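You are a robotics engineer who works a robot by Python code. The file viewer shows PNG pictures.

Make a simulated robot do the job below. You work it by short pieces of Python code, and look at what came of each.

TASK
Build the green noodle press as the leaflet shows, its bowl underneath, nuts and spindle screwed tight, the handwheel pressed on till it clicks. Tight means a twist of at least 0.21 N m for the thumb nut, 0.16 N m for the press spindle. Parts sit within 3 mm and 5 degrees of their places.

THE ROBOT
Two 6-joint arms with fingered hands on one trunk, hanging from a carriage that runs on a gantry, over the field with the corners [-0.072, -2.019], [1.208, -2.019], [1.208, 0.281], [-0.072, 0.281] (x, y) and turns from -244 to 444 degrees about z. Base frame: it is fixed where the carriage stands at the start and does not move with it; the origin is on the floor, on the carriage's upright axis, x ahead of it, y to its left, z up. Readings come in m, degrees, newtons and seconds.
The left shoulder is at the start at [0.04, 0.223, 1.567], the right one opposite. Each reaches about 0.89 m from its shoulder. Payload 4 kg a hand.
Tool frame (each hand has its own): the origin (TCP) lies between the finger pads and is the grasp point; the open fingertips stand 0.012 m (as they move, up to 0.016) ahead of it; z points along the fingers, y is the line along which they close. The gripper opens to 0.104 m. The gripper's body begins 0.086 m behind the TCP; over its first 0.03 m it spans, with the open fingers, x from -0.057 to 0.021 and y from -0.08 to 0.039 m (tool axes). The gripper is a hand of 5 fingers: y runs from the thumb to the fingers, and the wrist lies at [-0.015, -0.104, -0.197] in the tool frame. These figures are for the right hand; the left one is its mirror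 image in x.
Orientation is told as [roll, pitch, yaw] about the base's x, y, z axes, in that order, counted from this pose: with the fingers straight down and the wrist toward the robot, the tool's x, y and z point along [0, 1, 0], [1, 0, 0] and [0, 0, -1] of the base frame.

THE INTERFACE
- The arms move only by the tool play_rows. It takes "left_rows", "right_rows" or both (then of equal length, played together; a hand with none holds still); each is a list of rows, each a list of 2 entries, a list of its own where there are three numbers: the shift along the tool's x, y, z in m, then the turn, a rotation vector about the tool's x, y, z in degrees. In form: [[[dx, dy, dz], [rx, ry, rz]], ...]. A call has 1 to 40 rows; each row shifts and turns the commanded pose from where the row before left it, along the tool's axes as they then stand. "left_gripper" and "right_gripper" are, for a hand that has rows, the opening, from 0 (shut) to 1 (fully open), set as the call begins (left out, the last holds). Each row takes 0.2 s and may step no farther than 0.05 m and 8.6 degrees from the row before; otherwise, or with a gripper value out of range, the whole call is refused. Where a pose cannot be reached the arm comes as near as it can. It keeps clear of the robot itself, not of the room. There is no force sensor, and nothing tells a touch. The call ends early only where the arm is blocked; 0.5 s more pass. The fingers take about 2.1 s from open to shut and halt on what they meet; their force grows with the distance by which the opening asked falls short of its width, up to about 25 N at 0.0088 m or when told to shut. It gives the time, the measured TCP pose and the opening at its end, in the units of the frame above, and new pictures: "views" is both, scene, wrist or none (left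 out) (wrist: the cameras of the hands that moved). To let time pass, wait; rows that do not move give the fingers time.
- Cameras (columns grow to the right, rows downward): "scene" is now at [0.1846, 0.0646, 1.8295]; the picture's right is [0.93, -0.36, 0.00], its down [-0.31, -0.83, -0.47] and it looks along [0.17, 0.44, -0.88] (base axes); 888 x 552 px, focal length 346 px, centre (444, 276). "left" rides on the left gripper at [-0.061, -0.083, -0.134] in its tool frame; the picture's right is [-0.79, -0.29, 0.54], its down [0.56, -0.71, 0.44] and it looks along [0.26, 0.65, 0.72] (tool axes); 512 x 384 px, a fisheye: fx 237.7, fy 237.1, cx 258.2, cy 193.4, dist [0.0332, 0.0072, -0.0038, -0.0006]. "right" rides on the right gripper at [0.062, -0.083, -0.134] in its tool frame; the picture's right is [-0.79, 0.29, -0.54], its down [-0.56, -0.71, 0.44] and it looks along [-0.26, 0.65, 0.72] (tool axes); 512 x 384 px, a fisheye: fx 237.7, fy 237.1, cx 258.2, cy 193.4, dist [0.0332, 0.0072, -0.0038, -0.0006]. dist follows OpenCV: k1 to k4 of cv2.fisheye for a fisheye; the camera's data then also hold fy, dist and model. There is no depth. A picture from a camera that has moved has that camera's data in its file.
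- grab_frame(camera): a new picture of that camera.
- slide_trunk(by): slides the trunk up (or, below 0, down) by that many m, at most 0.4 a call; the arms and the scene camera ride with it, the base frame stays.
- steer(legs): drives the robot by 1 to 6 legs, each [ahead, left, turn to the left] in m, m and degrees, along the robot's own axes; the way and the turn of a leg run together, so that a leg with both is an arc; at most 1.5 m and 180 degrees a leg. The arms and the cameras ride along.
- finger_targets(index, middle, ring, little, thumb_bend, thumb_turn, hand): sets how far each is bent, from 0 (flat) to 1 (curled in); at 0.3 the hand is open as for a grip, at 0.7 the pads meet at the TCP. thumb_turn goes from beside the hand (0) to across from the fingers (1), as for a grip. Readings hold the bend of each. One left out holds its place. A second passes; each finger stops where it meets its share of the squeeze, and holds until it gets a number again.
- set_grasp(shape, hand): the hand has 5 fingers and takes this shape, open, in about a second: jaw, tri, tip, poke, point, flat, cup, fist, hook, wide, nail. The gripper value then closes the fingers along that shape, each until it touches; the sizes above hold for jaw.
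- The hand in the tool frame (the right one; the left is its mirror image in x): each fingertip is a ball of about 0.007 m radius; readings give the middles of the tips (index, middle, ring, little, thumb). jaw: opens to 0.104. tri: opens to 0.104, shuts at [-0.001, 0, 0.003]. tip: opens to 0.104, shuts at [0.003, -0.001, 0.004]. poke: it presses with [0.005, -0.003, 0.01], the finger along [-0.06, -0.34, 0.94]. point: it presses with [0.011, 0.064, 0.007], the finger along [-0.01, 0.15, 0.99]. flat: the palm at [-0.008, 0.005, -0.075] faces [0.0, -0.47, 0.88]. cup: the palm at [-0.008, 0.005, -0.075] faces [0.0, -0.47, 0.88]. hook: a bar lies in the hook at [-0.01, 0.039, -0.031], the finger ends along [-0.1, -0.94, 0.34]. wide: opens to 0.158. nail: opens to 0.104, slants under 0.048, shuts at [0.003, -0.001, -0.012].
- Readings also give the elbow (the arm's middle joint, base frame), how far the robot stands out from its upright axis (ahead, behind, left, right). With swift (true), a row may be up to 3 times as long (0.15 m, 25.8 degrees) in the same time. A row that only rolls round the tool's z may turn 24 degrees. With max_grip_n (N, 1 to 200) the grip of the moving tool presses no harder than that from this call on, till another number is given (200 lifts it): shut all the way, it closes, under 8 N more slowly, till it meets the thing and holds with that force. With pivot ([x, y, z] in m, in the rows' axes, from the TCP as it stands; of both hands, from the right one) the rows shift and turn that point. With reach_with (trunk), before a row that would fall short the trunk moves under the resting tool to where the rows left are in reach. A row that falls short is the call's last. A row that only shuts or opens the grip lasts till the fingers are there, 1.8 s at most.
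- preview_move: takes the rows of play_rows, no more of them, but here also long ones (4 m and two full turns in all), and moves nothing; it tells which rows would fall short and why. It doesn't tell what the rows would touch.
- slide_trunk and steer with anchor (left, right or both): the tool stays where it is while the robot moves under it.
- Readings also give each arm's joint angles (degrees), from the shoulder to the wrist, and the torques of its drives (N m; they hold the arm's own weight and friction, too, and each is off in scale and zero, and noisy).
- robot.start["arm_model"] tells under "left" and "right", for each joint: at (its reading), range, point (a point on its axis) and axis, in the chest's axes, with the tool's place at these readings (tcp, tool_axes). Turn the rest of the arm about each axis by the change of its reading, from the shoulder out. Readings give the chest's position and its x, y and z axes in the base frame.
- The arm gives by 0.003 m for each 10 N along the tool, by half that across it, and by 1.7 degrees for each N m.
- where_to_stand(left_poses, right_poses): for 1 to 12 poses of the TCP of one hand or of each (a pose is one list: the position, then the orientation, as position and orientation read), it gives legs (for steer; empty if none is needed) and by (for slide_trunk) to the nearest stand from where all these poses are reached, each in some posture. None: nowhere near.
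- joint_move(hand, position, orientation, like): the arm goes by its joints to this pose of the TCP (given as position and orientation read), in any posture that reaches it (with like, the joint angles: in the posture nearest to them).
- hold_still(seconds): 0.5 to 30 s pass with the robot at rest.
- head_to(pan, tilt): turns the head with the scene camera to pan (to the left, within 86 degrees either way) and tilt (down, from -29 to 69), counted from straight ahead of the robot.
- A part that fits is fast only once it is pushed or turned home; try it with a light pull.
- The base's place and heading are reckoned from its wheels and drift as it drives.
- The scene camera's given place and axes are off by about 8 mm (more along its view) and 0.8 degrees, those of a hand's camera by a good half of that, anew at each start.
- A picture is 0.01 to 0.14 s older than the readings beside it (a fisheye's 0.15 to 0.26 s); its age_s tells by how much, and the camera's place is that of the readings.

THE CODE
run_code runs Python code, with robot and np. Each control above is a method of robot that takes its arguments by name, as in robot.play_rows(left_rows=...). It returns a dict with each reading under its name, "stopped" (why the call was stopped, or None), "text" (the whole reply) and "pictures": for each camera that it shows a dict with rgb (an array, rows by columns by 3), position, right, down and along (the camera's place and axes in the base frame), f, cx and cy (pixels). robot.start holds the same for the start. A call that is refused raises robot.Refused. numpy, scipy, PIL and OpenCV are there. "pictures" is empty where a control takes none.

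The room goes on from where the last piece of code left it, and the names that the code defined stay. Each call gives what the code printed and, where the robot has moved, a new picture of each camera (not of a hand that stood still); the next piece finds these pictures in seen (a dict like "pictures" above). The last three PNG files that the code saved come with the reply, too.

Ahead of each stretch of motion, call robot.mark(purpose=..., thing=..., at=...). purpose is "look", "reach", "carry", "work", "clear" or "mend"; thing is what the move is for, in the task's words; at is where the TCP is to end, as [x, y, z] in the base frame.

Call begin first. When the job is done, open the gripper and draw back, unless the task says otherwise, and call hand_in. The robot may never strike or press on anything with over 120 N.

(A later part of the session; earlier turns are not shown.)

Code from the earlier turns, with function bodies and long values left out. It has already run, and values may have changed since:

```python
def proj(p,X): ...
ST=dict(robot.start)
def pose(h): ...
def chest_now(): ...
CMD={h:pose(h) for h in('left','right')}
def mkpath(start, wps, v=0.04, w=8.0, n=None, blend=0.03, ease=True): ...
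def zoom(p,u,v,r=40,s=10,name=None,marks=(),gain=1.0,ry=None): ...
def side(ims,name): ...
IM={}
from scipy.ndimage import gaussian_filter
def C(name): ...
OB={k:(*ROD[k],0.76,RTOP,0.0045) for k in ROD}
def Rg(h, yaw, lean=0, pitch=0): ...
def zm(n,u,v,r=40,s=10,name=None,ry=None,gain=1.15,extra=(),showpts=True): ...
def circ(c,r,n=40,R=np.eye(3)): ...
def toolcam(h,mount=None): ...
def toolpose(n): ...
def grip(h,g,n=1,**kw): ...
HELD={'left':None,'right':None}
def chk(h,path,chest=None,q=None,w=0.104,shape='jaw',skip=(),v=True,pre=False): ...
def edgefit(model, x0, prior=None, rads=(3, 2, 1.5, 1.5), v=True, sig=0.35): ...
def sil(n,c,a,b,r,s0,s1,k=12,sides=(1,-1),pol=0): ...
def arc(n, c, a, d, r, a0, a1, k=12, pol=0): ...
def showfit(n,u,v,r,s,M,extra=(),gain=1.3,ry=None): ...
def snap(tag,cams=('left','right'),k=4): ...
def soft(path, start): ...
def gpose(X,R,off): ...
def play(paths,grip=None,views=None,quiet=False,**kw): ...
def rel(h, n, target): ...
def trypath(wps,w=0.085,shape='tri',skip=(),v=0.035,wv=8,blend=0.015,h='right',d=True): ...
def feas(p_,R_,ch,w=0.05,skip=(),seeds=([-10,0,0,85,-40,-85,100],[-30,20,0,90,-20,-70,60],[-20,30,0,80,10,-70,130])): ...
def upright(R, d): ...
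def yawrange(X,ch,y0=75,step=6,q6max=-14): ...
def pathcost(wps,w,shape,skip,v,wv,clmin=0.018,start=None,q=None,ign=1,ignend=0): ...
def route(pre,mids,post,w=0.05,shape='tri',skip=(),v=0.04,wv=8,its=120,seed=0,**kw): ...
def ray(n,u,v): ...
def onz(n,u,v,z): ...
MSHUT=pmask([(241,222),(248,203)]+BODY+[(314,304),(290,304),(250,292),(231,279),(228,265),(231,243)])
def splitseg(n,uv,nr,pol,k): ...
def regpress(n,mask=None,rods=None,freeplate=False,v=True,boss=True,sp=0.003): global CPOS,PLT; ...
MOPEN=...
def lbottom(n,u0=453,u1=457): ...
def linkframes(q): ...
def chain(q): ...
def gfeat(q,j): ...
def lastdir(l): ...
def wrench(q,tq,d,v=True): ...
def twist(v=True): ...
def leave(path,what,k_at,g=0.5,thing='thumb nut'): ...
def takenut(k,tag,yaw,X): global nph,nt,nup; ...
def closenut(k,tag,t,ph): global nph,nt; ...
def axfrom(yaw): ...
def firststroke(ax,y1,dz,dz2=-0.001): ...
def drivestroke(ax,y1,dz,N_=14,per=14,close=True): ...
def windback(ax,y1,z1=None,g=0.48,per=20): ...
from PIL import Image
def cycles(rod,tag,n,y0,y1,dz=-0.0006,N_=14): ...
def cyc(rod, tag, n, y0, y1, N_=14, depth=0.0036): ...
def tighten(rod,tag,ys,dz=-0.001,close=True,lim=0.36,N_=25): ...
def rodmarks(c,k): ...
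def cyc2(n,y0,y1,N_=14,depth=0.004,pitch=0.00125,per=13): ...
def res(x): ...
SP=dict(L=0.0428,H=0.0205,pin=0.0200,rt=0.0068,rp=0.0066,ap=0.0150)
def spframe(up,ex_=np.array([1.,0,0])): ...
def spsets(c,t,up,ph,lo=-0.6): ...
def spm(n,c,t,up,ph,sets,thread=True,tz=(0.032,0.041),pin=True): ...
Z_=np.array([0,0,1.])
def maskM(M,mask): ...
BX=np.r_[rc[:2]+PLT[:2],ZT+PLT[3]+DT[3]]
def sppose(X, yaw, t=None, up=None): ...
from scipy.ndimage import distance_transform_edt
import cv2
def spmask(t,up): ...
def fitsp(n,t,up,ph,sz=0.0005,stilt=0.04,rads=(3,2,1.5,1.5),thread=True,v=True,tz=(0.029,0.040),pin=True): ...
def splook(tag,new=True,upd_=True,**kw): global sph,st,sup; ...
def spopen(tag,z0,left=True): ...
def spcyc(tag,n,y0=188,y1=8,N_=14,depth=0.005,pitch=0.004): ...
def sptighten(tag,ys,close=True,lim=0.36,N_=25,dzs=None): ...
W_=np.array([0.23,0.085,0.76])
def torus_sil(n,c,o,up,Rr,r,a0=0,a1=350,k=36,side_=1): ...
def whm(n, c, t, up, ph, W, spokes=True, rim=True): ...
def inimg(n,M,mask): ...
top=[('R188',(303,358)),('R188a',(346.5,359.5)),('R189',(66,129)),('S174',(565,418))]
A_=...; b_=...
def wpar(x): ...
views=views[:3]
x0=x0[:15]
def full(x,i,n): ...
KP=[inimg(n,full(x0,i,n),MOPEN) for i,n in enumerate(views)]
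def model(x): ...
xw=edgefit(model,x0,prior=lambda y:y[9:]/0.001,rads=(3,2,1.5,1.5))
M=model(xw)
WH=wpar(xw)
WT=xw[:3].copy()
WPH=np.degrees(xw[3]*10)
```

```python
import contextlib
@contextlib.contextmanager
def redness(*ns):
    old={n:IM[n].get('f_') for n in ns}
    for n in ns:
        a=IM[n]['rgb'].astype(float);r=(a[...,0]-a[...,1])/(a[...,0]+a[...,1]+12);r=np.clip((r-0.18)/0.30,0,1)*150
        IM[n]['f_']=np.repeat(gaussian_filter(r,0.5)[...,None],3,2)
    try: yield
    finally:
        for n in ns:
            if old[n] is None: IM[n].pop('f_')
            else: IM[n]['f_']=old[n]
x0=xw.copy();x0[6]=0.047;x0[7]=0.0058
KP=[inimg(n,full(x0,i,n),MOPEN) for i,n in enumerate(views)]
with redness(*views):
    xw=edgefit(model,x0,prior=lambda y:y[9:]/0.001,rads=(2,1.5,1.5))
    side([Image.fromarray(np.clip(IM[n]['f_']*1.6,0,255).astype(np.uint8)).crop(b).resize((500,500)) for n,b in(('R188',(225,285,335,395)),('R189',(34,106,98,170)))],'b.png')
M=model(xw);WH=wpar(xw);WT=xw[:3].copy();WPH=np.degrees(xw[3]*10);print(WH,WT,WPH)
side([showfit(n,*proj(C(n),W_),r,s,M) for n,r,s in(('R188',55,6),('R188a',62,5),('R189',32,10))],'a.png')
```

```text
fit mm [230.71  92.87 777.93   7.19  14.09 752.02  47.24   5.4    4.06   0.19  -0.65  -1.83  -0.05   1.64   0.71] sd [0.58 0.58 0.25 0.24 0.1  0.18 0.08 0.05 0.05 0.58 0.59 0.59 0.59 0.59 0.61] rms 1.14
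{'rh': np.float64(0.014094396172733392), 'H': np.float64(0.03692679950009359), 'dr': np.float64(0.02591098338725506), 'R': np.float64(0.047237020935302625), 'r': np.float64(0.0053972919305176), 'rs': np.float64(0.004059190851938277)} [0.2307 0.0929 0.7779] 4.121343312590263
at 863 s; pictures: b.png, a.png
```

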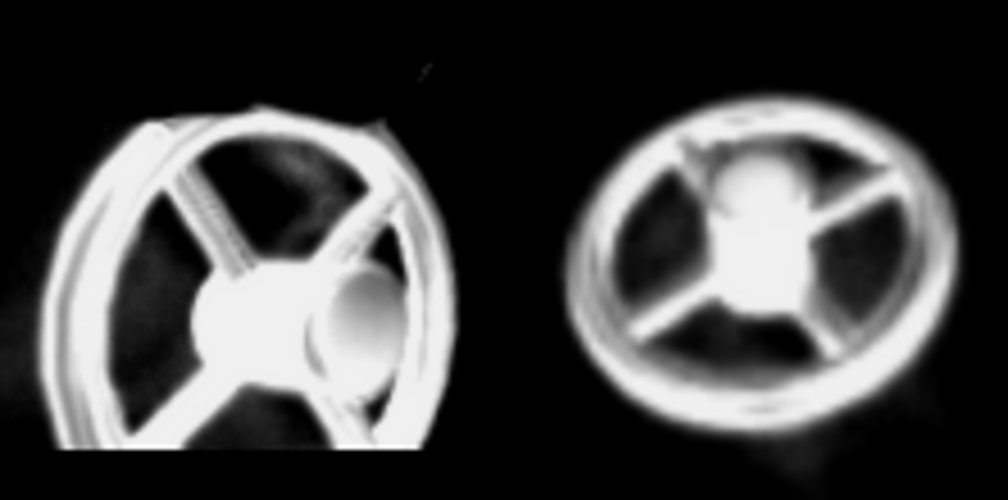

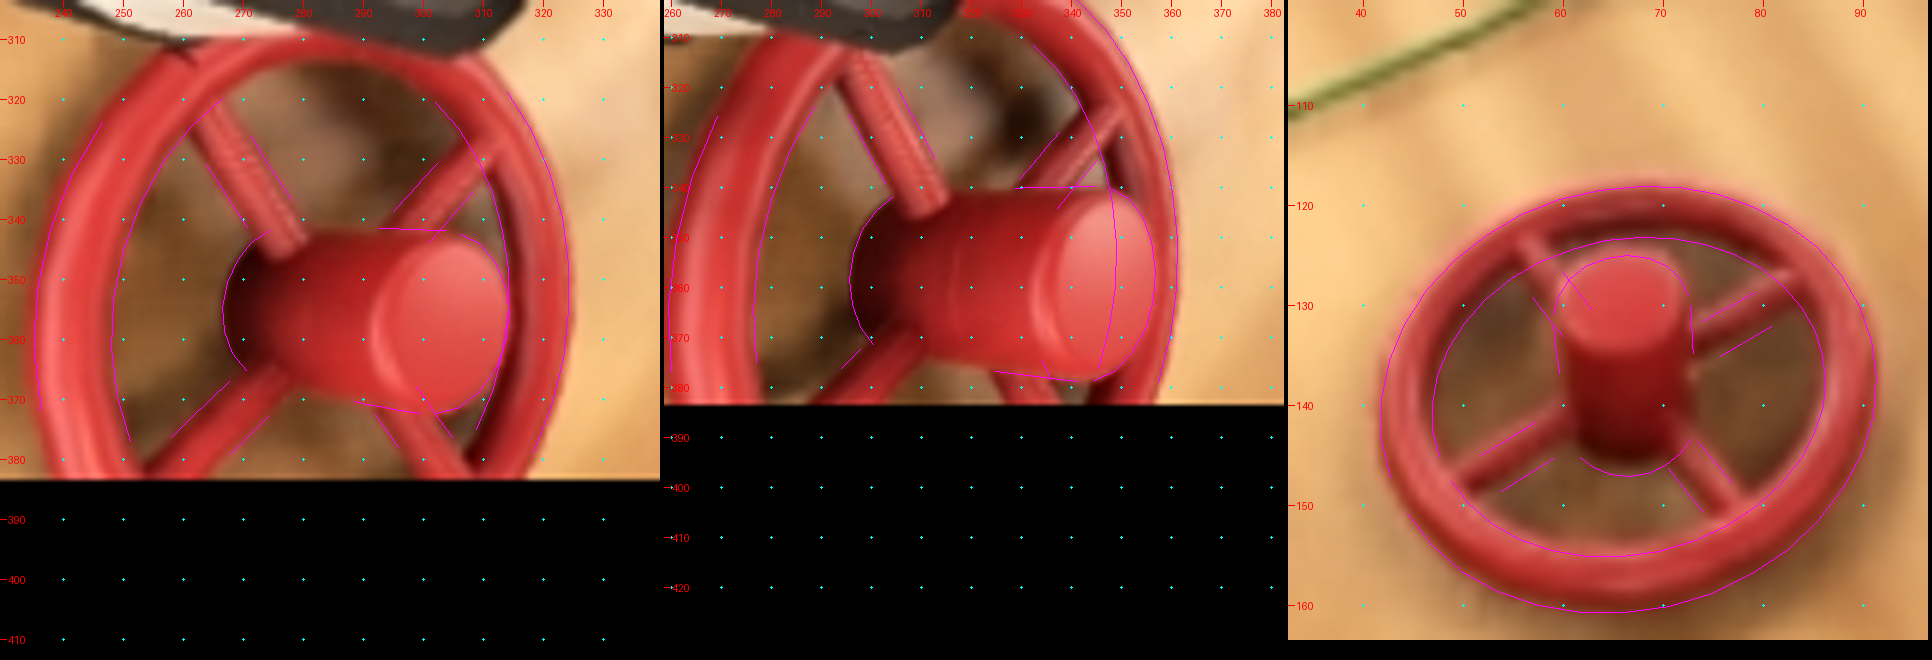

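```python
WH=dict(rh=0.0137,H=0.0374,dr=0.0263,R=0.0473,r=0.0053,rs=0.0038);WT=np.array([0.2300,0.0920,0.7784])
OB['wheel']=(*WT[:2],0.741,0.7575,0.053);OB['hub']=(*WT[:2],0.741,0.779,0.014)
WOFF=np.array([-0.0015,0,-0.0065]);ch=chest_now()
for y in(-10,4,20,60,94,150,170,184):
    print(y,[feas(WT+[0,0,dz],Rg('right',y),ch,skip=('wheel','hub')) for dz in(-0.0065,0.04)])
print(yawrange(np.r_[BX[:2],1.11],ch),yawrange(np.r_[BX[:2],1.07],ch))
```

```text
-10 [None, None]
4 [None, None]
20 [array([-43.2475,  -6.6572,   0.    ,  89.4943, -54.9168, -53.4285, 116.504 ]), None]
60 [array([-50.5245,   2.8311,   0.    ,  87.3877, -69.3867, -25.9939, 108.1508]), array([-55.9202,   1.3424,   0.    ,  99.5354, -59.2529, -29.0351,  95.0512])]
94 [None, None]
150 [array([-49.82  ,  27.2795,   0.    , 102.4326,  70.7103, -30.0719, -76.873 ]), array([-56.9698,  32.1994,   0.    , 112.6943,  64.0239, -27.1249, -65.1533])]
170 [array([-45.7115,  29.8548,   0.    , 100.9493,  73.4758, -43.9991, -91.8168]), array([-52.9332,  36.3667,   0.    , 111.6465,  71.8389, -40.0123, -82.7121])]
184 [array([ -42.2893,   29.8018,    0.    ,   99.9652,   71.3567,  -54.57  , -100.4118]), array([-49.2678,  36.7162,   0.    , 110.8336,  72.0592, -50.8889, -92.2459])]
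[21, 189] [9, 189]
at 863 s; pictures: none, as the robot has not moved
```

```python
p,R=CMD['right'];R_=Rg('right',184);tg=gpose(WT+[0,0,0.042],R_,WOFF)
wps=route([(p+[0,0,0.055],R)],[[0.21,0.38,1.08,115],[0.21,0.22,0.95,165]],[(tg[0]+[0,0,0.012],tg[1]),tg],w=0.052,clmin=0.027,ign=3,its=200,v=0.04)
path=trypath(wps,w=0.052,v=0.04,blend=0.015)
```

```text
route [[0.215, 0.385, 1.052, 98.836], [0.192, 0.22, 0.922, 149.893]] cost 7.53 pen 0.0
chk right n 19 err 0.0001 margin 11 step 16 clear 0.008 sppin row 2 end [-49.  36.   0. 110.  72. -51. -93.]  | every row is in reach
9:spindle 24:sppin 8:sppin 15:sppin 37:nA 27:nA 24:tp5 37:tp5 57:tp0 71:tp5 88:tp5 112:tp5 139:tp0 118:hub 88:hub 61:hub 42:hub 32:hub 29:hub
[0.217 0.517 1.054] [ 0.  0. 66.] [ 10.  17. 106.  -6. -87.  38.]
[0.217 0.516 1.086] [ 0.  0. 66.] [ 12.  18. 110.  -5. -92.  37.]
[0.217 0.485 1.083] [ 0.  0. 74.] [  5.  22. 118.   2. -91.  35.]
[0.216 0.454 1.074] [ 0.  0. 82.] [ -3.  28. 124.   9. -87.  34.]
[0.215 0.422 1.064] [ 0.  0. 90.] [-12.  35. 129.  15. -79.  35.]
[0.215 0.39  1.054] [ 0.  0. 98.] [-23.  44. 133.  19. -69.  37.]
[0.212 0.364 1.035] [  0.   0. 105.] [-32.  49. 133.  19. -59.  36.]
[0.208 0.338 1.015] [  0.   0. 113.] [-38.  52. 133.  20. -50.  31.]
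[0.205 0.312 0.995] [  0.   0. 121.] [-43.  52. 132.  22. -43.  22.]
[0.201 0.287 0.975] [  0.   0. 129.] [-46.  50. 131.  27. -39.  10.]
[0.198 0.261 0.955] [  0.   0. 137.] [-48.  48. 130.  34. -37.  -4.]
[0.194 0.236 0.934] [  0.   0. 145.] [-49.  46. 129.  42. -37. -20.]
[0.195 0.208 0.913] [  0.   0. 153.] [-50.  45. 127.  50. -38. -35.]
[0.204 0.179 0.891] [  0.   0. 161.] [-51.  45. 124.  59. -38. -50.]
[0.213 0.149 0.869] [  0.   0. 169.] [-52.  43. 121.  66. -41. -66.]
[0.222 0.119 0.847] [  0.   0. 177.] [-51.  41. 117.  71. -45. -79.]
[0.229 0.096 0.828] [   0.    0. -177.] [-51.  38. 113.  72. -49. -89.]
[0.23  0.092 0.817] [   0.    0. -176.] [-49.  36. 111.  72. -51. -92.]
[0.23  0.091 0.814] [   0.    0. -176.] [-49.  36. 110.  72. -51. -93.]
at 863 s; pictures: scene
```

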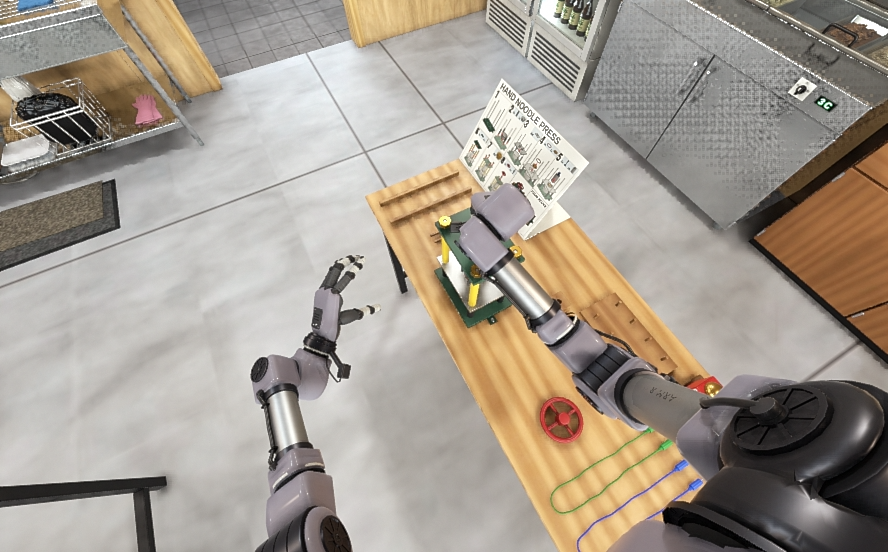

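```python
wps=[(p+[0,0,0.072],R),(np.array([0.215,0.39,1.075]),Rg('right',99)),(np.array([0.195,0.22,0.925]),Rg('right',151)),(tg[0]+[0,0,0.014],tg[1]),tg]
path=trypath(wps,w=0.052,v=0.04,blend=0.015,d=False)
c_=chk('right',path[3:],w=0.052,shape='tri',v=False) if 0 else None
leave(path,'handwheel',[0.230,0.092,0.772],g=0.52,thing='press spindle')
snap('214');n='R214';c=C(n)
def fitwh(n,t,up,ph,tool=True,sz=0.001,stilt=0.03,mask=None,rads=(3,2,1.5,1.5),v=True,hub=True):
    c=toolcam('right') if tool else C(n);U=lambda y:up+np.r_[y[4:6]*10,0];mask=MOPEN if mask is None else mask
    def full(y):
        M=whm(n,c,y[:3],U(y),y[3]*10,WH);return M if hub else M[4:]
    y0=np.r_[t,ph/10,0,0];M0=full(y0);KP=inimg(n,M0,mask)
    # drop rim and spoke points that the hub hides
    Rn=spframe(up);hull=cv2.convexHull(np.vstack([proj(c,circ(t-Rn[:,2]*z,WH['rh']+0.0015)) for z in(0,WH['dr'])]).astype(np.float32))
    for i in range(4 if hub else 0,len(M0)): KP[i]&=np.array([cv2.pointPolygonTest(hull,(float(a),float(b)),False)<0 for a,b in M0[i][1]])
    model=lambda y:sum([splitseg(*m,k) for m,k in zip(full(y),KP)],[])
    with redness(n): x=edgefit(model,y0,prior=lambda y:np.r_[(y[2]-t[2])/sz,y[4:6]*10/stilt],rads=rads,v=v)
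    u=U(x);return x[:3],u/np.linalg.norm(u),x[3]*10,model(x)
t,u,ph,M=fitwh(n,WT,Z_,np.radians(4.3),tool=False,stilt=0.002,rads=(4,3,2,1.5));print(t,np.degrees(ph),toolpose(n)[0]);showfit(n,225,260,70,6,M).save('a.png')
zoom(IM['L214'],410,232,70,7,'b.png',gain=1.5,ry=45)
```

```text
chk right n 20 err 0.0001 margin 9 step 17 clear 0.010 spindle row 0 end [-49.  36.   0. 110.  72. -51. -93.]  | every row is in reach
9:spindle 23:sppin 33:sppin 22:sppin 32:sppin 51:nA 42:nA 37:tp5 44:tp5 63:tp0 75:tp5 91:tp5 113:tp5 141:tp0 119:hub 89:hub 61:hub 42:hub 32:hub 29:hub
w 0.0528 tips [[0.0083, 0.0341, 0.0038], [-0.0102, 0.0343, 0.004], [-0.0256, -0.0068, -0.0562], [-0.0411, -0.0099, -0.0623], [0.0, -0.0354, 0.0025]] bend [0.5, 0.5, 0.95, 0.96, 0.5, 1.0] t 864.1
right [0.2259 0.0936 0.8142] [0.1, 0.0, -176.5] err mm [-4.2  3.1  0.3] deg 0.51 w 0.0529 q [-48.5, 35.5, 0.0, 110.1, 71.3, -51.4, -92.3]
fit mm [229.98  91.51 780.8    7.54  -0.11  -0.13] sd [0.16 0.1  0.36 0.35 0.19 0.19] rms 1.41
[0.23   0.0915 0.7808] 4.320421745369026 [0.2261 0.0942 0.8144]
at 869 s; pictures: scene, right, a.png, b.png
```

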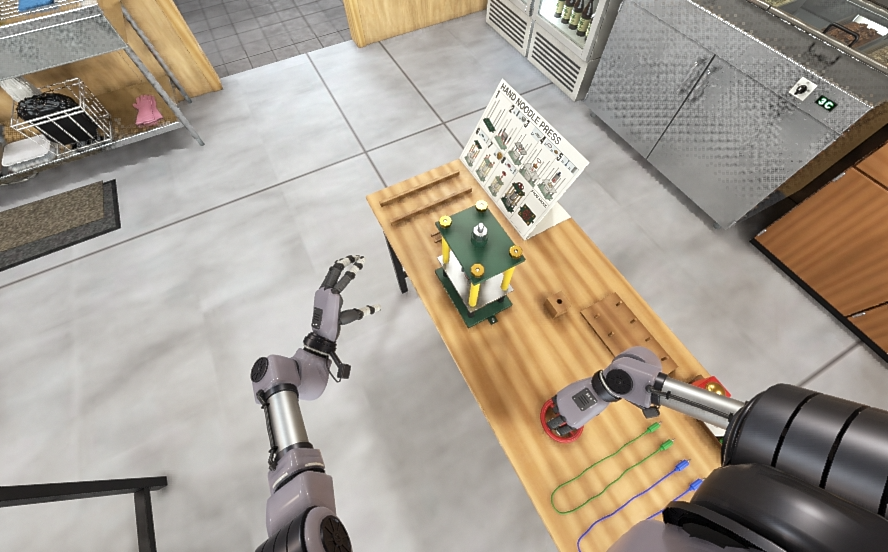

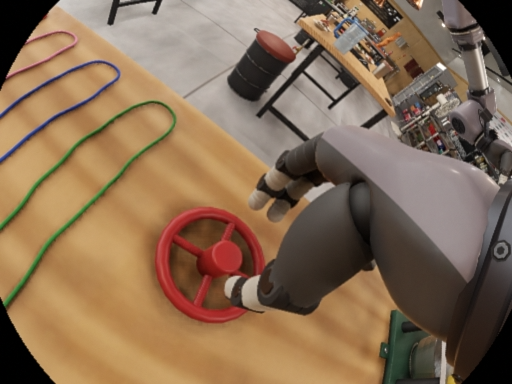

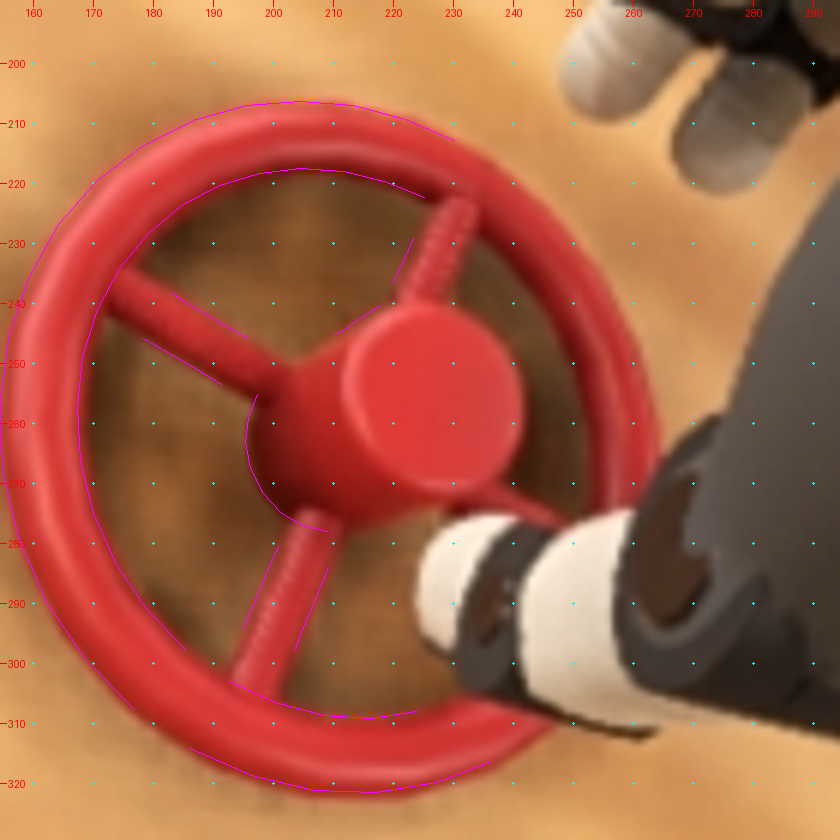

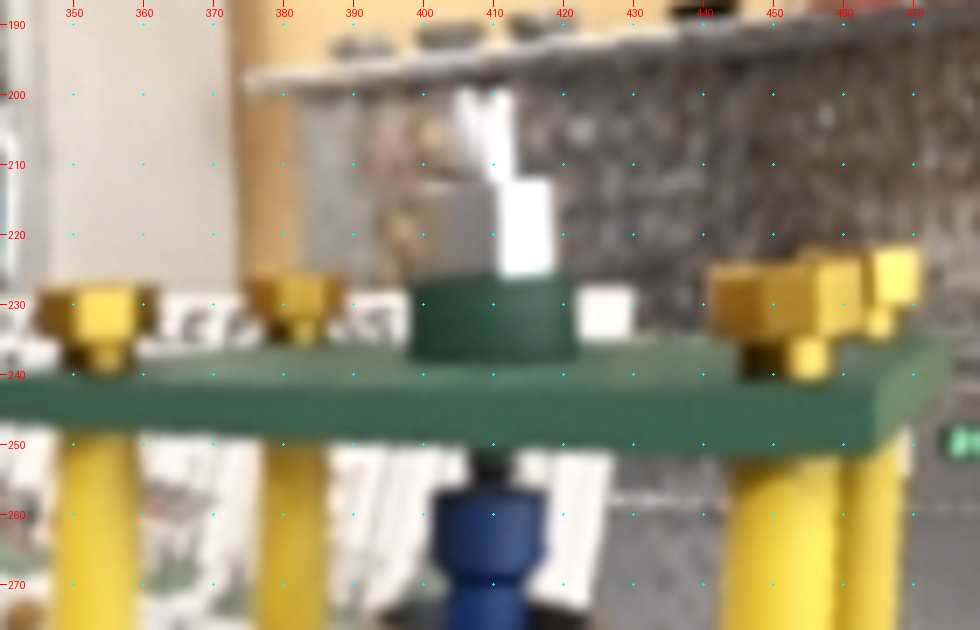

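```python
def handmask(n):
    a=IM[n]['f_'];sat=(a.max(2)-a.min(2))/(a.max(2)+8);m=(sat>0.42).astype(np.uint8)
    m=cv2.morphologyEx(m,cv2.MORPH_OPEN,np.ones((5,5),np.uint8));m=cv2.morphologyEx(m,cv2.MORPH_CLOSE,np.ones((3,3),np.uint8));return distance_transform_edt(m)
MW=handmask('R214');Image.fromarray((np.clip(MW,0,4)*60).astype(np.uint8)).crop((140,180,310,350)).resize((680,680)).save('b.png')
n='R214';c=C(n)
def wp2(x): return dict(rh=x[3],H=0.0374,dr=x[4],R=x[5],r=x[6],rs=x[7])
x0=np.r_[0.230,0.0918,np.radians(4.3)/10,0.0137,0.0263,0.0478,0.0053,0.0038]
full=lambda x:whm(n,c,np.r_[x[:2],0.7784],Z_,x[2]*10,wp2(x))
KP=inimg(n,full(x0),MW);hull=cv2.convexHull(np.vstack([proj(c,circ(WT-Z_*z,WH['rh']+0.0015)) for z in(0,WH['dr'])]).astype(np.float32))
for i in range(4,len(KP)): KP[i]&=np.array([cv2.pointPolygonTest(hull,(float(a),float(b)),False)<0 for a,b in full(x0)[i][1]])
model=lambda x:sum([splitseg(*m,k) for m,k in zip(full(x),KP)],[])
with redness(n): x=edgefit(model,x0,rads=(2,1.5,1.5))
showfit(n,225,260,70,6,model(x)).save('a.png');WH=wp2(x);WT=np.r_[x[:2],0.7784];WPH=np.degrees(x[2]*10);print(WH,WT,WPH)
```

```text
fit mm [228.44  93.28   6.74  14.99  28.01  48.03   6.12   4.26] sd [0.13 0.09 0.29 0.09 0.31 0.09 0.05 0.08] rms 0.99
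{'rh': np.float64(0.014986528076403443), 'H': 0.0374, 'dr': np.float64(0.02801160931057388), 'R': np.float64(0.04802677952351342), 'r': np.float64(0.006121278623753376), 'rs': np.float64(0.004258803956622902)} [0.2284 0.0933 0.7784] 3.863870949031927
at 869 s; pictures: b.png, a.png
```

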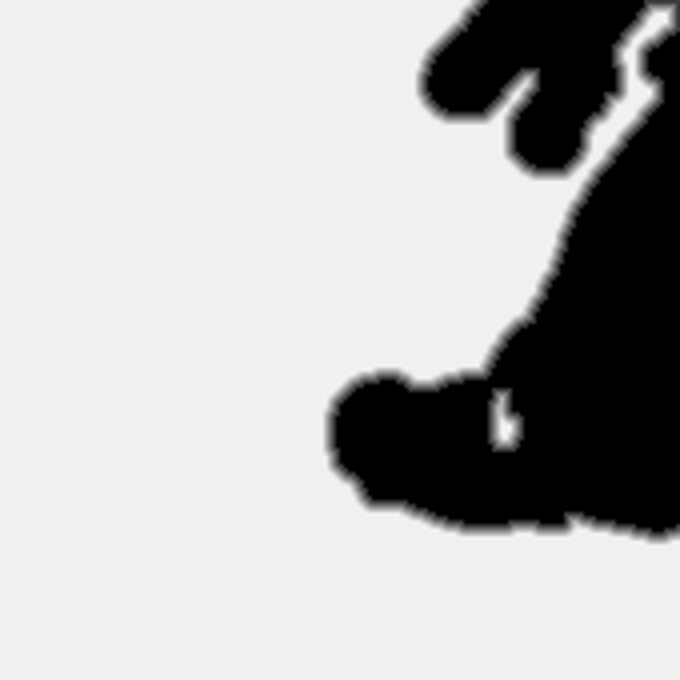

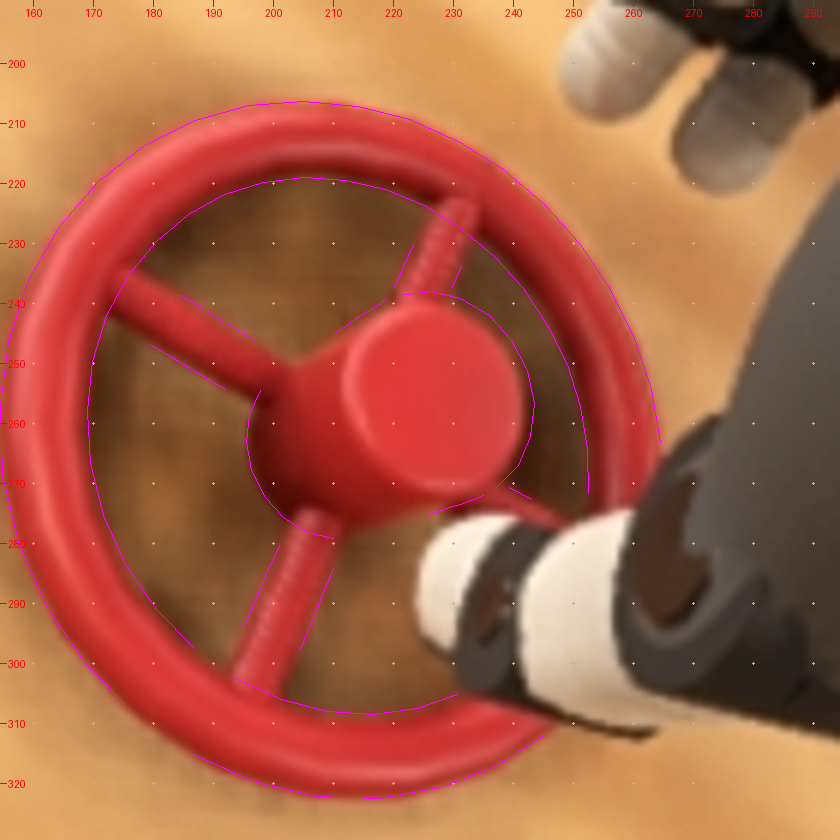

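```python
WH['rh']=0.0145
tg=rel('right','R214',gpose(WT,Rg('right',184),WOFF+[0,0,0.0005]))
path=soft(mkpath(CMD['right'],[(tg[0]+[0,0,0.02],tg[1]),tg],0.013,8,blend=0.006),CMD['right']);c_=chk('right',path,w=0.053,shape='tri',pre=True,skip=('wheel',));assert c_['ok'] and c_['cl']>0.006
play({'right':path});snap('215',cams=('right',));n='R215';pm,Rm=toolpose(n);MW=handmask(n)
t0=Rm.T@(WT-pm);wup=Rm[2].copy()
wt,wup,wph,M=fitwh(n,t0,wup,0.0,stilt=0.003,mask=MW,sz=0.0007);print('hub top in tool',(wt*1e3).round(1),(t0*1e3).round(1),np.degrees(wph));showfit(n,235,255,80,5,M).save('a.png');twist()
```

```text
chk right n 6 err 0.0001 margin 18 step 3 clear 0.011 hub row 3 end [ -43.   30.    0.  100.   72.  -54. -101.]  | every row is in reach
right [0.229  0.0895 0.7731] [0.1, 0.0, -176.0] err mm [-3.5  1.4  1.2] deg 0.56 w 0.0529 q [-42.9, 29.9, 0.0, 100.5, 71.3, -54.4, -100.2]
fit mm [-2.78  0.16 -4.51  0.05 -0.05  0.05] sd [0.1  0.11 0.22 0.34 0.27 0.26] rms 1.19
hub top in tool [-2.8  0.2 -4.5] [-2.6 -0.2 -4.3] 0.028726603958866902
hand exerts F [-0.7  0.3 -1. ] M [0.04 0.   0.04] sd Mz 0.08
at 870 s; pictures: scene, right, a.png
```

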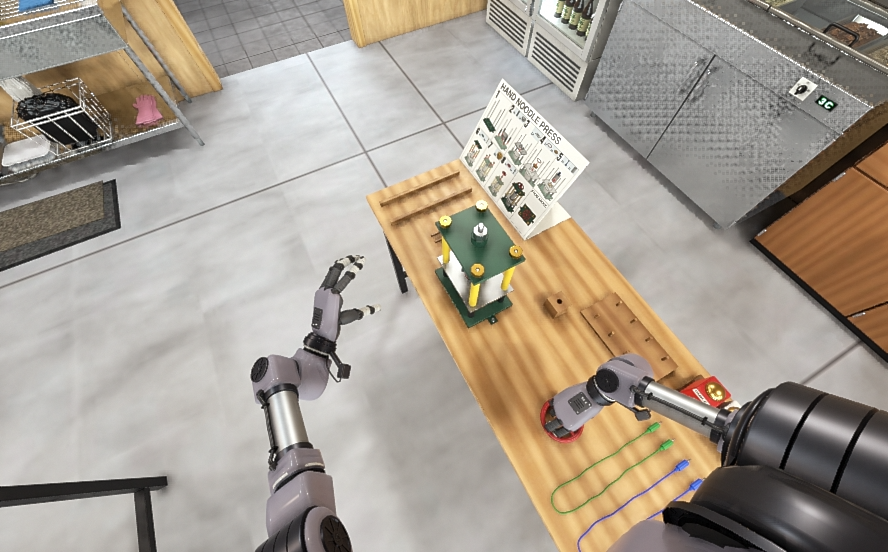

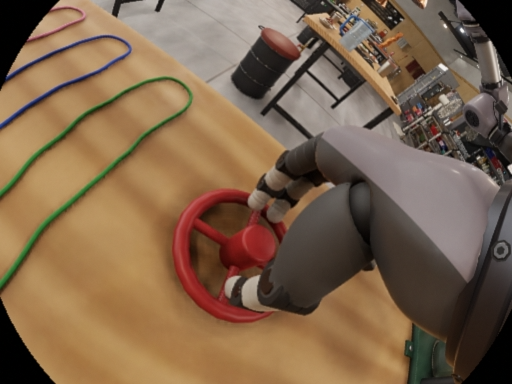

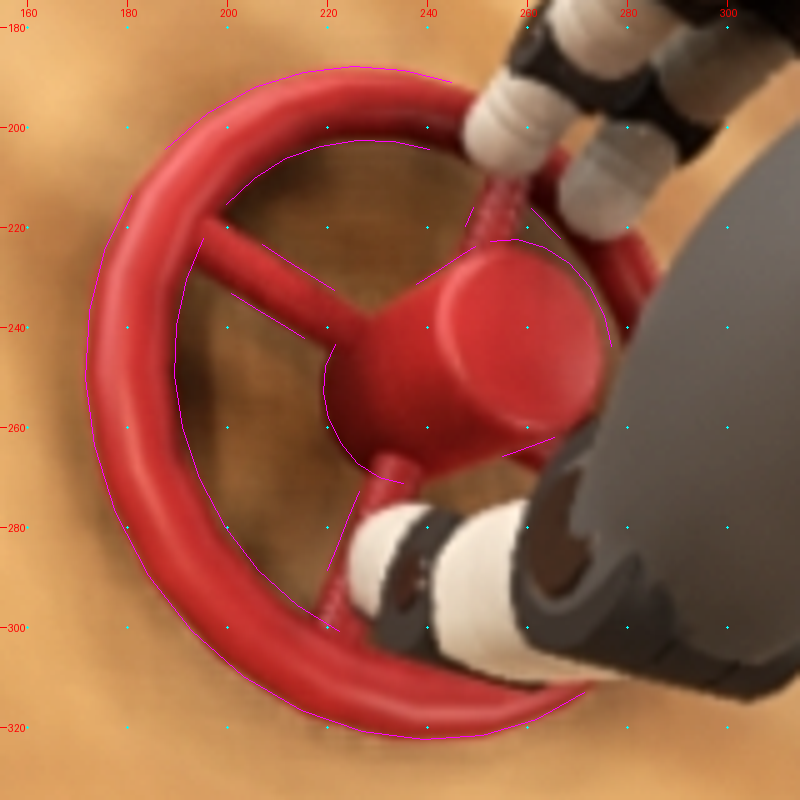

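```python
p,R=CMD['right'];p1=p+R@np.array([-0.001,0.0004,0.002])
play({'right':[(p1,R),(p1,R)]},{'right':0.0},quiet=True,max_grip_n=25);grip('right',0.0,n=1,max_grip_n=25)
snap('216',cams=('right',));n='R216';MWS=handmask(n)
wt,wup,wph,M=fitwh(n,np.array([-0.0015,-0.001,wt[2]-0.002]),wup,wph,stilt=0.01,mask=MWS,sz=0.001);print('hub top in tool',(wt*1e3).round(1),wup,np.degrees(wph));showfit(n,235,255,80,5,M).save('a.png')
OB.pop('wheel');OB.pop('hub')
HELD['right']=np.array([[*(wt+[0,0,0.024]),0.0137]]+[[*(wt+[0.048*np.cos(a),0.048*np.sin(a),0.027]),0.007] for a in np.arange(16)*np.pi/8])
PINT=np.r_[BX[:2],BX[2]+SP['H']+SP['pin']];print(PINT)
def whpose(X,yaw):
    # tool pose that puts the hub's bottom centre at X, upright
    R_=upright(Rg('right',yaw),-wup);return gpose(X,R_,wt-wup*WH['H'])
p,R=CMD['right'];tg=whpose(PINT+[0,0,0.013],180)
wps=route([(p+[0,0,0.04],R)],[[0.22,0.25,0.98,180],[0.22,0.37,1.10,180]],[(tg[0]+[0,0,0.010],tg[1]),tg],w=0.026,clmin=0.025,ign=2,ignend=3,its=160,v=0.036)
path=trypath(wps,w=0.026,v=0.036,blend=0.02)
```

```text
w 0.0234 tips [[0.0069, 0.0164, 0.0039], [-0.0106, 0.017, 0.0044], [-0.0256, -0.0068, -0.0562], [-0.0418, -0.0095, -0.0618], [-0.0002, -0.0217, 0.0025]] bend [0.63, 0.62, 0.95, 0.96, 0.6, 1.0] t 871.5
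fit mm [-3.43 -0.73 -7.33  0.25 -1.37  0.88] sd [0.16 0.13 0.2  0.37 0.56 0.48] rms 0.93
hub top in tool [-3.4 -0.7 -7.3] [-0.0124  0.0101 -0.9999] 0.14106175150236375
[0.2185 0.5155 1.0632]
route [[0.218, 0.299, 1.022, 209.255], [0.217, 0.412, 1.092, 200.512]] cost 7.55 pen 0.0
chk right n 19 err 0.0001 margin 12 step 8 clear 0.031 table row 0 end [  26.   42.    0.   90.   78. -102.  -64.] held 0.012 sppin row 18 | every row is in reach
30:table 58:table 84:table 109:table 134:table 153:tp10 134:tp10 122:tp5 100:tp5 87:tp0 72:nA 62:nA 58:nB 58:nA 64:sppin 43:sppin 40:sppin 35:sppin 33:sppin
[0.232 0.089 0.784] [  -0.    0. -175.] [-44.  32. 103.  72. -54. -99.]
[0.232 0.094 0.811] [  -0.    0. -175.] [-48.  36. 109.  73. -52. -95.]
[0.23  0.117 0.838] [  -0.    0. -172.] [-48.  41. 113.  74. -54. -91.]
[0.229 0.142 0.863] [  -0.    0. -169.] [-46.  46. 117.  75. -55. -87.]
[0.227 0.166 0.888] [  -0.    0. -166.] [-44.  52. 119.  78. -57. -85.]
[0.225 0.191 0.913] [  -0.    0. -163.] [-42.  57. 121.  82. -58. -83.]
[0.224 0.216 0.938] [  -0.    0. -161.] [-38.  61. 122.  86. -60. -82.]
[0.222 0.24  0.963] [  -0.    0. -158.] [-33.  64. 122.  90. -64. -82.]
[0.22  0.265 0.988] [  -0.    0. -155.] [-27.  65. 122.  93. -70. -82.]
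[0.219 0.29  1.013] [  -0.    0. -152.] [-20.  64. 121.  95. -78. -82.]
[0.218 0.318 1.034] [   0.    0. -152.] [-12.  61. 118.  96. -85. -80.]
[0.218 0.348 1.053] [   0.    0. -155.] [ -5.  59. 115.  96. -91. -77.]
[0.217 0.378 1.071] [   0.    0. -157.] [  2.  55. 111.  94. -96. -75.]
[0.217 0.409 1.089] [  -0.   -0. -160.] [  10.   52.  106.   93. -101.  -72.]
[0.217 0.442 1.099] [  -0.   -0. -166.] [  16.   48.  101.   89. -103.  -69.]
[0.218 0.476 1.107] [  -0.   -0. -173.] [  21.   45.   96.   85. -103.  -66.]
[0.218 0.504 1.113] [  -1.   -1. -178.] [  25.   43.   92.   80. -102.  -64.]
[0.218 0.51  1.108] [  -1.   -1. -180.] [  26.   42.   90.   79. -102.  -64.]
[0.218 0.512 1.106] [  -1.   -1. -180.] [  26.   42.   90.   78. -102.  -64.]
at 872 s; pictures: scene, right, a.png
```

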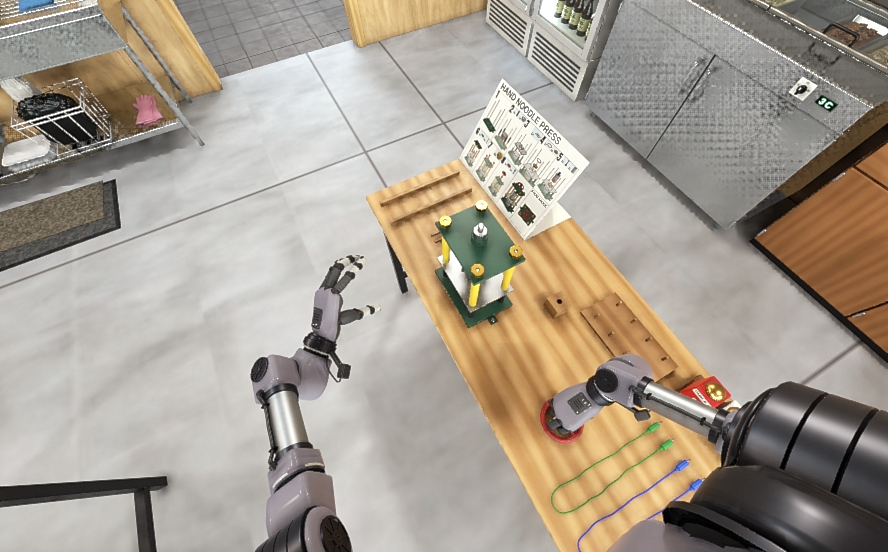

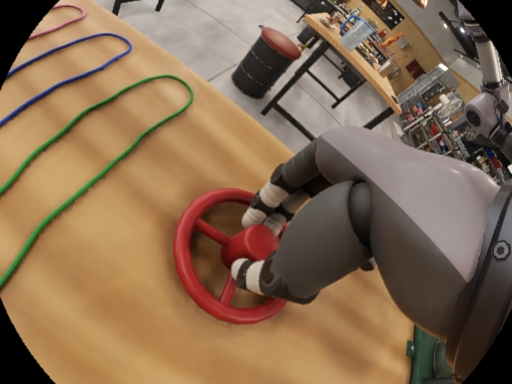

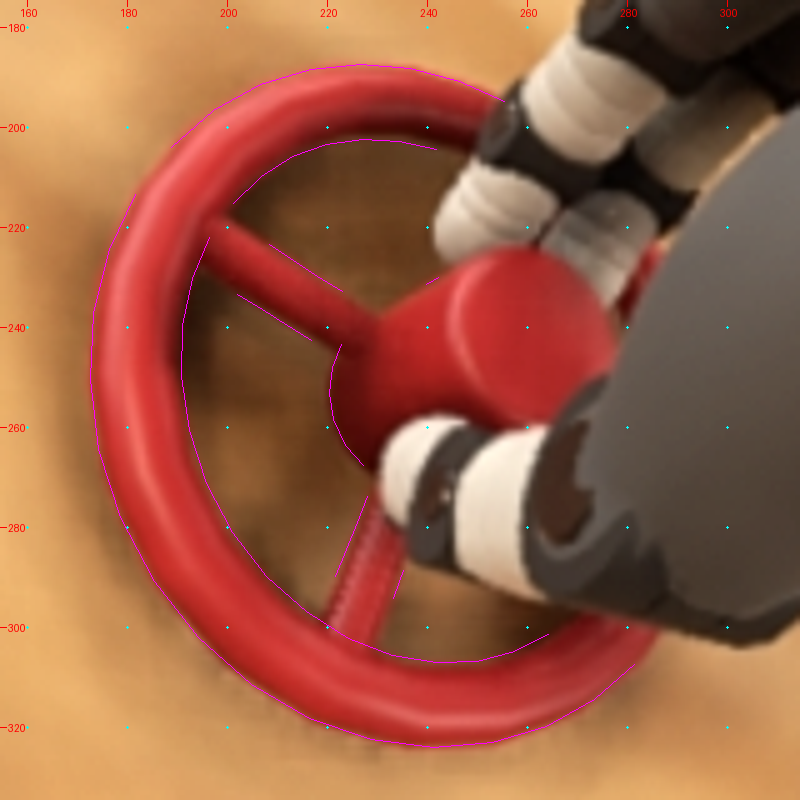

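```python
wup=np.array([0,0,-1.]);tg=whpose(PINT+[0,0,0.014],180)
wps=[(p+[0,0,0.04],R),(np.array([0.205,0.30,1.02]),Rg('right',190)),(np.array([0.21,0.42,1.108]),Rg('right',186)),(tg[0]+[0,0,0.012],tg[1]),tg]
path=trypath(wps,w=0.026,v=0.036,blend=0.02)
print(pathcost(wps,0.026,'tri',(),0.036,8,clmin=0.025,ign=2,ignend=3))
c_=chk('right',path,w=0.026,shape='tri',v=False,pre=True,skip=('table',));assert c_['ok'] and c_['step']<20
assert pathcost(wps,0.026,'tri',(),0.036,8,clmin=0.025,ign=2,ignend=3)[1]<1.5
robot.mark(purpose='carry',thing='handwheel',at=[0.2185,0.5155,1.08])
play({'right':path});snap('217');twist()
zoom(IM['R217'],235,255,80,5,'a.png');zoom(IM['L217'],410,200,45,10,'b.png',gain=1.5)
```

```text
chk right n 19 err 0.0001 margin 12 step 9 clear 0.031 table row 0 end [  27.   41.    0.   89.   78. -103.  -64.] held 0.013 sppin row 18 | every row is in reach
31:table 58:table 85:table 110:table 135:table 158:tp10 140:tp5 116:tp0 92:tp0 75:tp0 62:nA 61:nA 58:nA 66:nA 70:sppin 49:sppin 43:sppin 36:sppin 34:sppin
[0.232 0.089 0.784] [  -0.    0. -175.] [-44.  32. 103.  72. -54. -99.]
[0.231 0.094 0.812] [  -0.    0. -175.] [-48.  36. 109.  73. -52. -94.]
[0.228 0.118 0.838] [  -0.    0. -175.] [-48.  41. 114.  73. -52. -88.]
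[0.225 0.143 0.863] [  -0.    0. -174.] [-47.  46. 117.  75. -52. -83.]
[0.222 0.168 0.889] [  -0.    0. -173.] [-46.  52. 120.  77. -51. -79.]
[0.219 0.193 0.914] [  -0.    0. -173.] [-45.  58. 123.  80. -50. -75.]
[0.215 0.218 0.939] [  -0.    0. -172.] [-43.  64. 124.  83. -49. -71.]
[0.212 0.243 0.964] [  -0.    0. -171.] [-40.  70. 125.  88. -48. -69.]
[0.209 0.269 0.989] [  -0.    0. -171.] [-36.  74. 125.  92. -49. -68.]
[0.206 0.294 1.014] [  -0.    0. -170.] [-30.  74. 125.  96. -54. -67.]
[0.206 0.322 1.036] [   0.    0. -171.] [-22.  72. 123.  97. -61. -65.]
[0.207 0.351 1.057] [   0.    0. -172.] [-14.  68. 120.  97. -69. -63.]
[0.208 0.379 1.078] [   0.    0. -173.] [ -5.  64. 116.  96. -78. -61.]
[0.21  0.408 1.099] [   0.    0. -174.] [  3.  59. 112.  94. -86. -60.]
[0.212 0.441 1.111] [   0.    0. -175.] [ 12.  53. 106.  90. -94. -59.]
[0.215 0.477 1.115] [   0.    0. -178.] [  20.   47.   99.   85. -100.  -60.]
[0.217 0.505 1.116] [   0.    0. -180.] [  26.   42.   92.   80. -103.  -62.]
[0.218 0.511 1.109] [   0.    0. -180.] [  27.   41.   90.   78. -103.  -63.]
[0.218 0.512 1.107] [  0.   0. 180.] [  27.   41.   89.   78. -103.  -64.]
(np.float64(8.423825802090047), np.float64(0.794452266079611))
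right [0.2157 0.5145 1.1057] [0.3, 0.1, 179.9] err mm [-2.1  2.4 -1.5] deg 0.33 w 0.0155 q [27.2, 40.3, 0.0, 88.9, 76.8, -103.4, -63.4]
hand exerts F [-0.3  0.3 -0.4] M [ 0.01 -0.03 -0.04] sd Mz 0.09
at 876 s; pictures: scene, right, a.png, b.png
```

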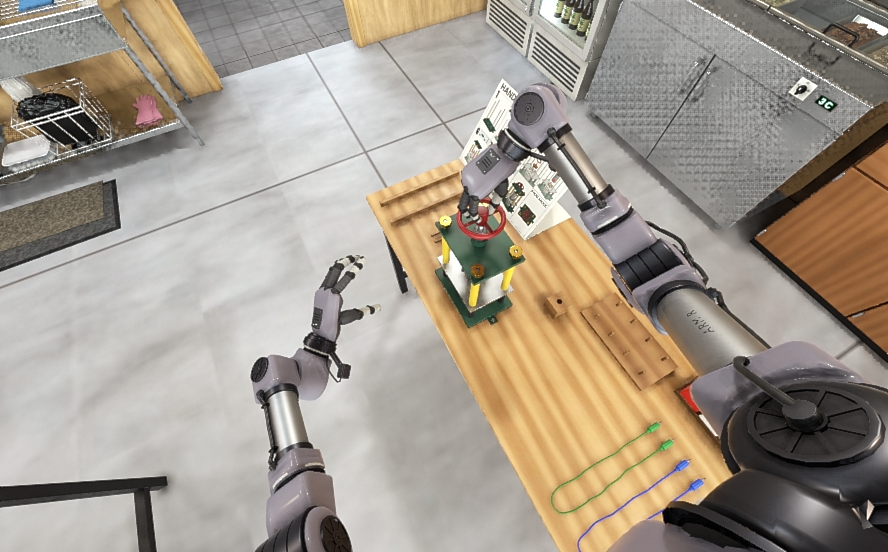

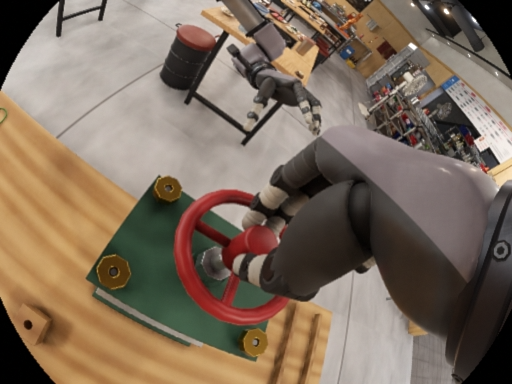

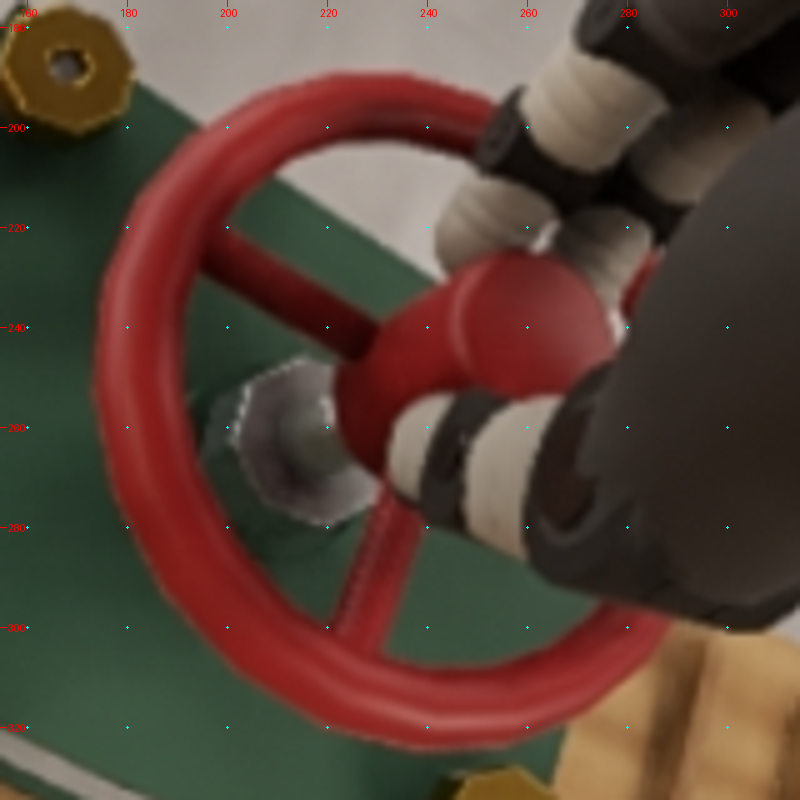

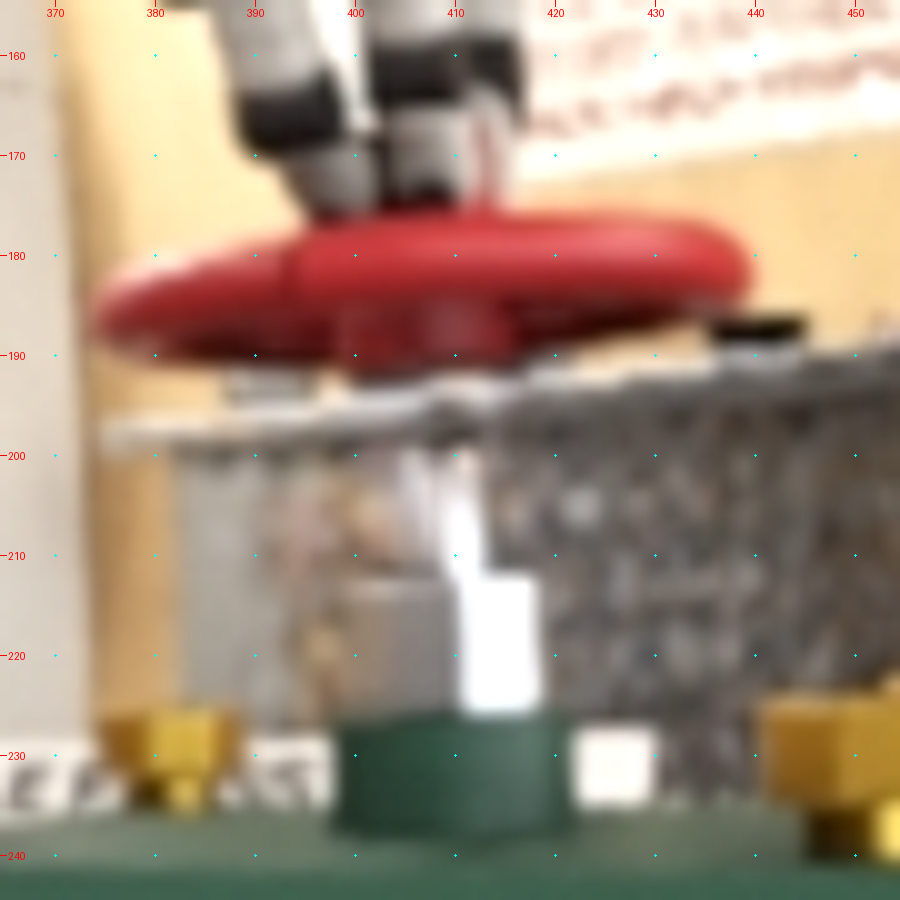

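```python
print(ST['right_fingertips'],ST['right_bend'],ST['right_grip_width'])
def whmask():
    tc=toolcam('right');m=(MSHUT>0.5).astype(np.uint8);o=wt-wup*WH['dr']
    Rn=spframe(wup)
    for a in np.radians(np.arange(0,360,4)):
        X=o+Rn@np.array([np.cos(a),np.sin(a),0])*WH['R'];uv=proj(tc,X);cv2.circle(m,tuple(int(round(k)) for k in uv),int(0.0075*238/np.linalg.norm(X-tc['position'])),0,-1)
    for i in range(4):
        e=Rn@np.array([np.cos(wph+i*np.pi/2),np.sin(wph+i*np.pi/2),0]);a,b=proj(tc,o),proj(tc,o+e*0.048);cv2.line(m,tuple(int(k) for k in a),tuple(int(k) for k in b),0,13)
    P_=np.vstack([proj(tc,circ(wt-wup*z,0.0155)) for z in(0,WH['H'])]);cv2.fillConvexPoly(m,cv2.convexHull(P_.round().astype(np.int32)),0)
    return distance_transform_edt(m)+1.0*m
MWS2=MWS.copy();MWS2[250:300,230:275]=np.minimum(MWS2[250:300,230:275],MWS[255:305,230:275])
def whlook(tag,new=True,sz=0.0007,stilt=0.04):
    global wt,wup,wph
    if new: snap(tag)
    n='R'+tag;wt,wup,wph,M2=fitwh(n,wt,wup,wph,stilt=stilt,mask=MWS2,sz=sz,v=False);M=regpress(n,mask=whmask(),v=False,boss=False)
    pm,Rm=toolpose(n);bot=pm+Rm@(wt-wup*WH['H']);u=Rm@wup
    print('hub top in tool',(wt*1e3).round(1),'ph %.1f'%np.degrees(wph),'bottom-pin top',((bot-PINT)*1e3).round(1),'tilt',np.degrees(u)[:2].round(1),'tool',pm.round(4),pose('right')[0],'thumb',ST['right_fingertips'][4])
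    cl=C('L138');c=C(n);ctop=np.r_[BX[:2],BX[2]+SP['H']];o=pm+Rm@(wt-wup*WH['dr'])
    ring=lambda o,u,r:o+r*np.c_[np.cos(np.arange(0,6.4,0.2)),np.sin(np.arange(0,6.4,0.2)),np.zeros(32)]@spframe(u).T
    side([showfit(n,225,255,100,4,M+M2,extra=[proj(c,circ(ctop,0.0156)),proj(c,circ(ctop,0.0066))]),zoom(IM['L'+tag],408,202,36,11,gain=1.5,marks=[proj(cl,ring(bot,u,0.0137)),proj(cl,ring(o,u,0.053)),proj(cl,PINT),proj(cl,ctop),proj(cl,BX)])],'a.png');return bot-PINT,u
e,u=whlook('217',new=False)
```

```text
[[0.007, 0.0144, 0.005], [-0.0108, 0.0166, 0.004], [-0.0271, -0.005, -0.0662], [-0.0433, -0.007, -0.0699], [-0.0001, -0.0183, 0.003]] [0.65, 0.64, 1.0, 1.0, 0.61, 1.0] 0.0155
hub top in tool [-3.7 -0.8 -7.5] ph -0.2 bottom-pin top [-0.9  1.7 14.7] tilt [ 0.6 -0.4] tool [0.2172 0.5133 1.1077] [0.2157 0.5145 1.1057] thumb [-0.0001, -0.0183, 0.003]
at 876 s; pictures: a.png
```

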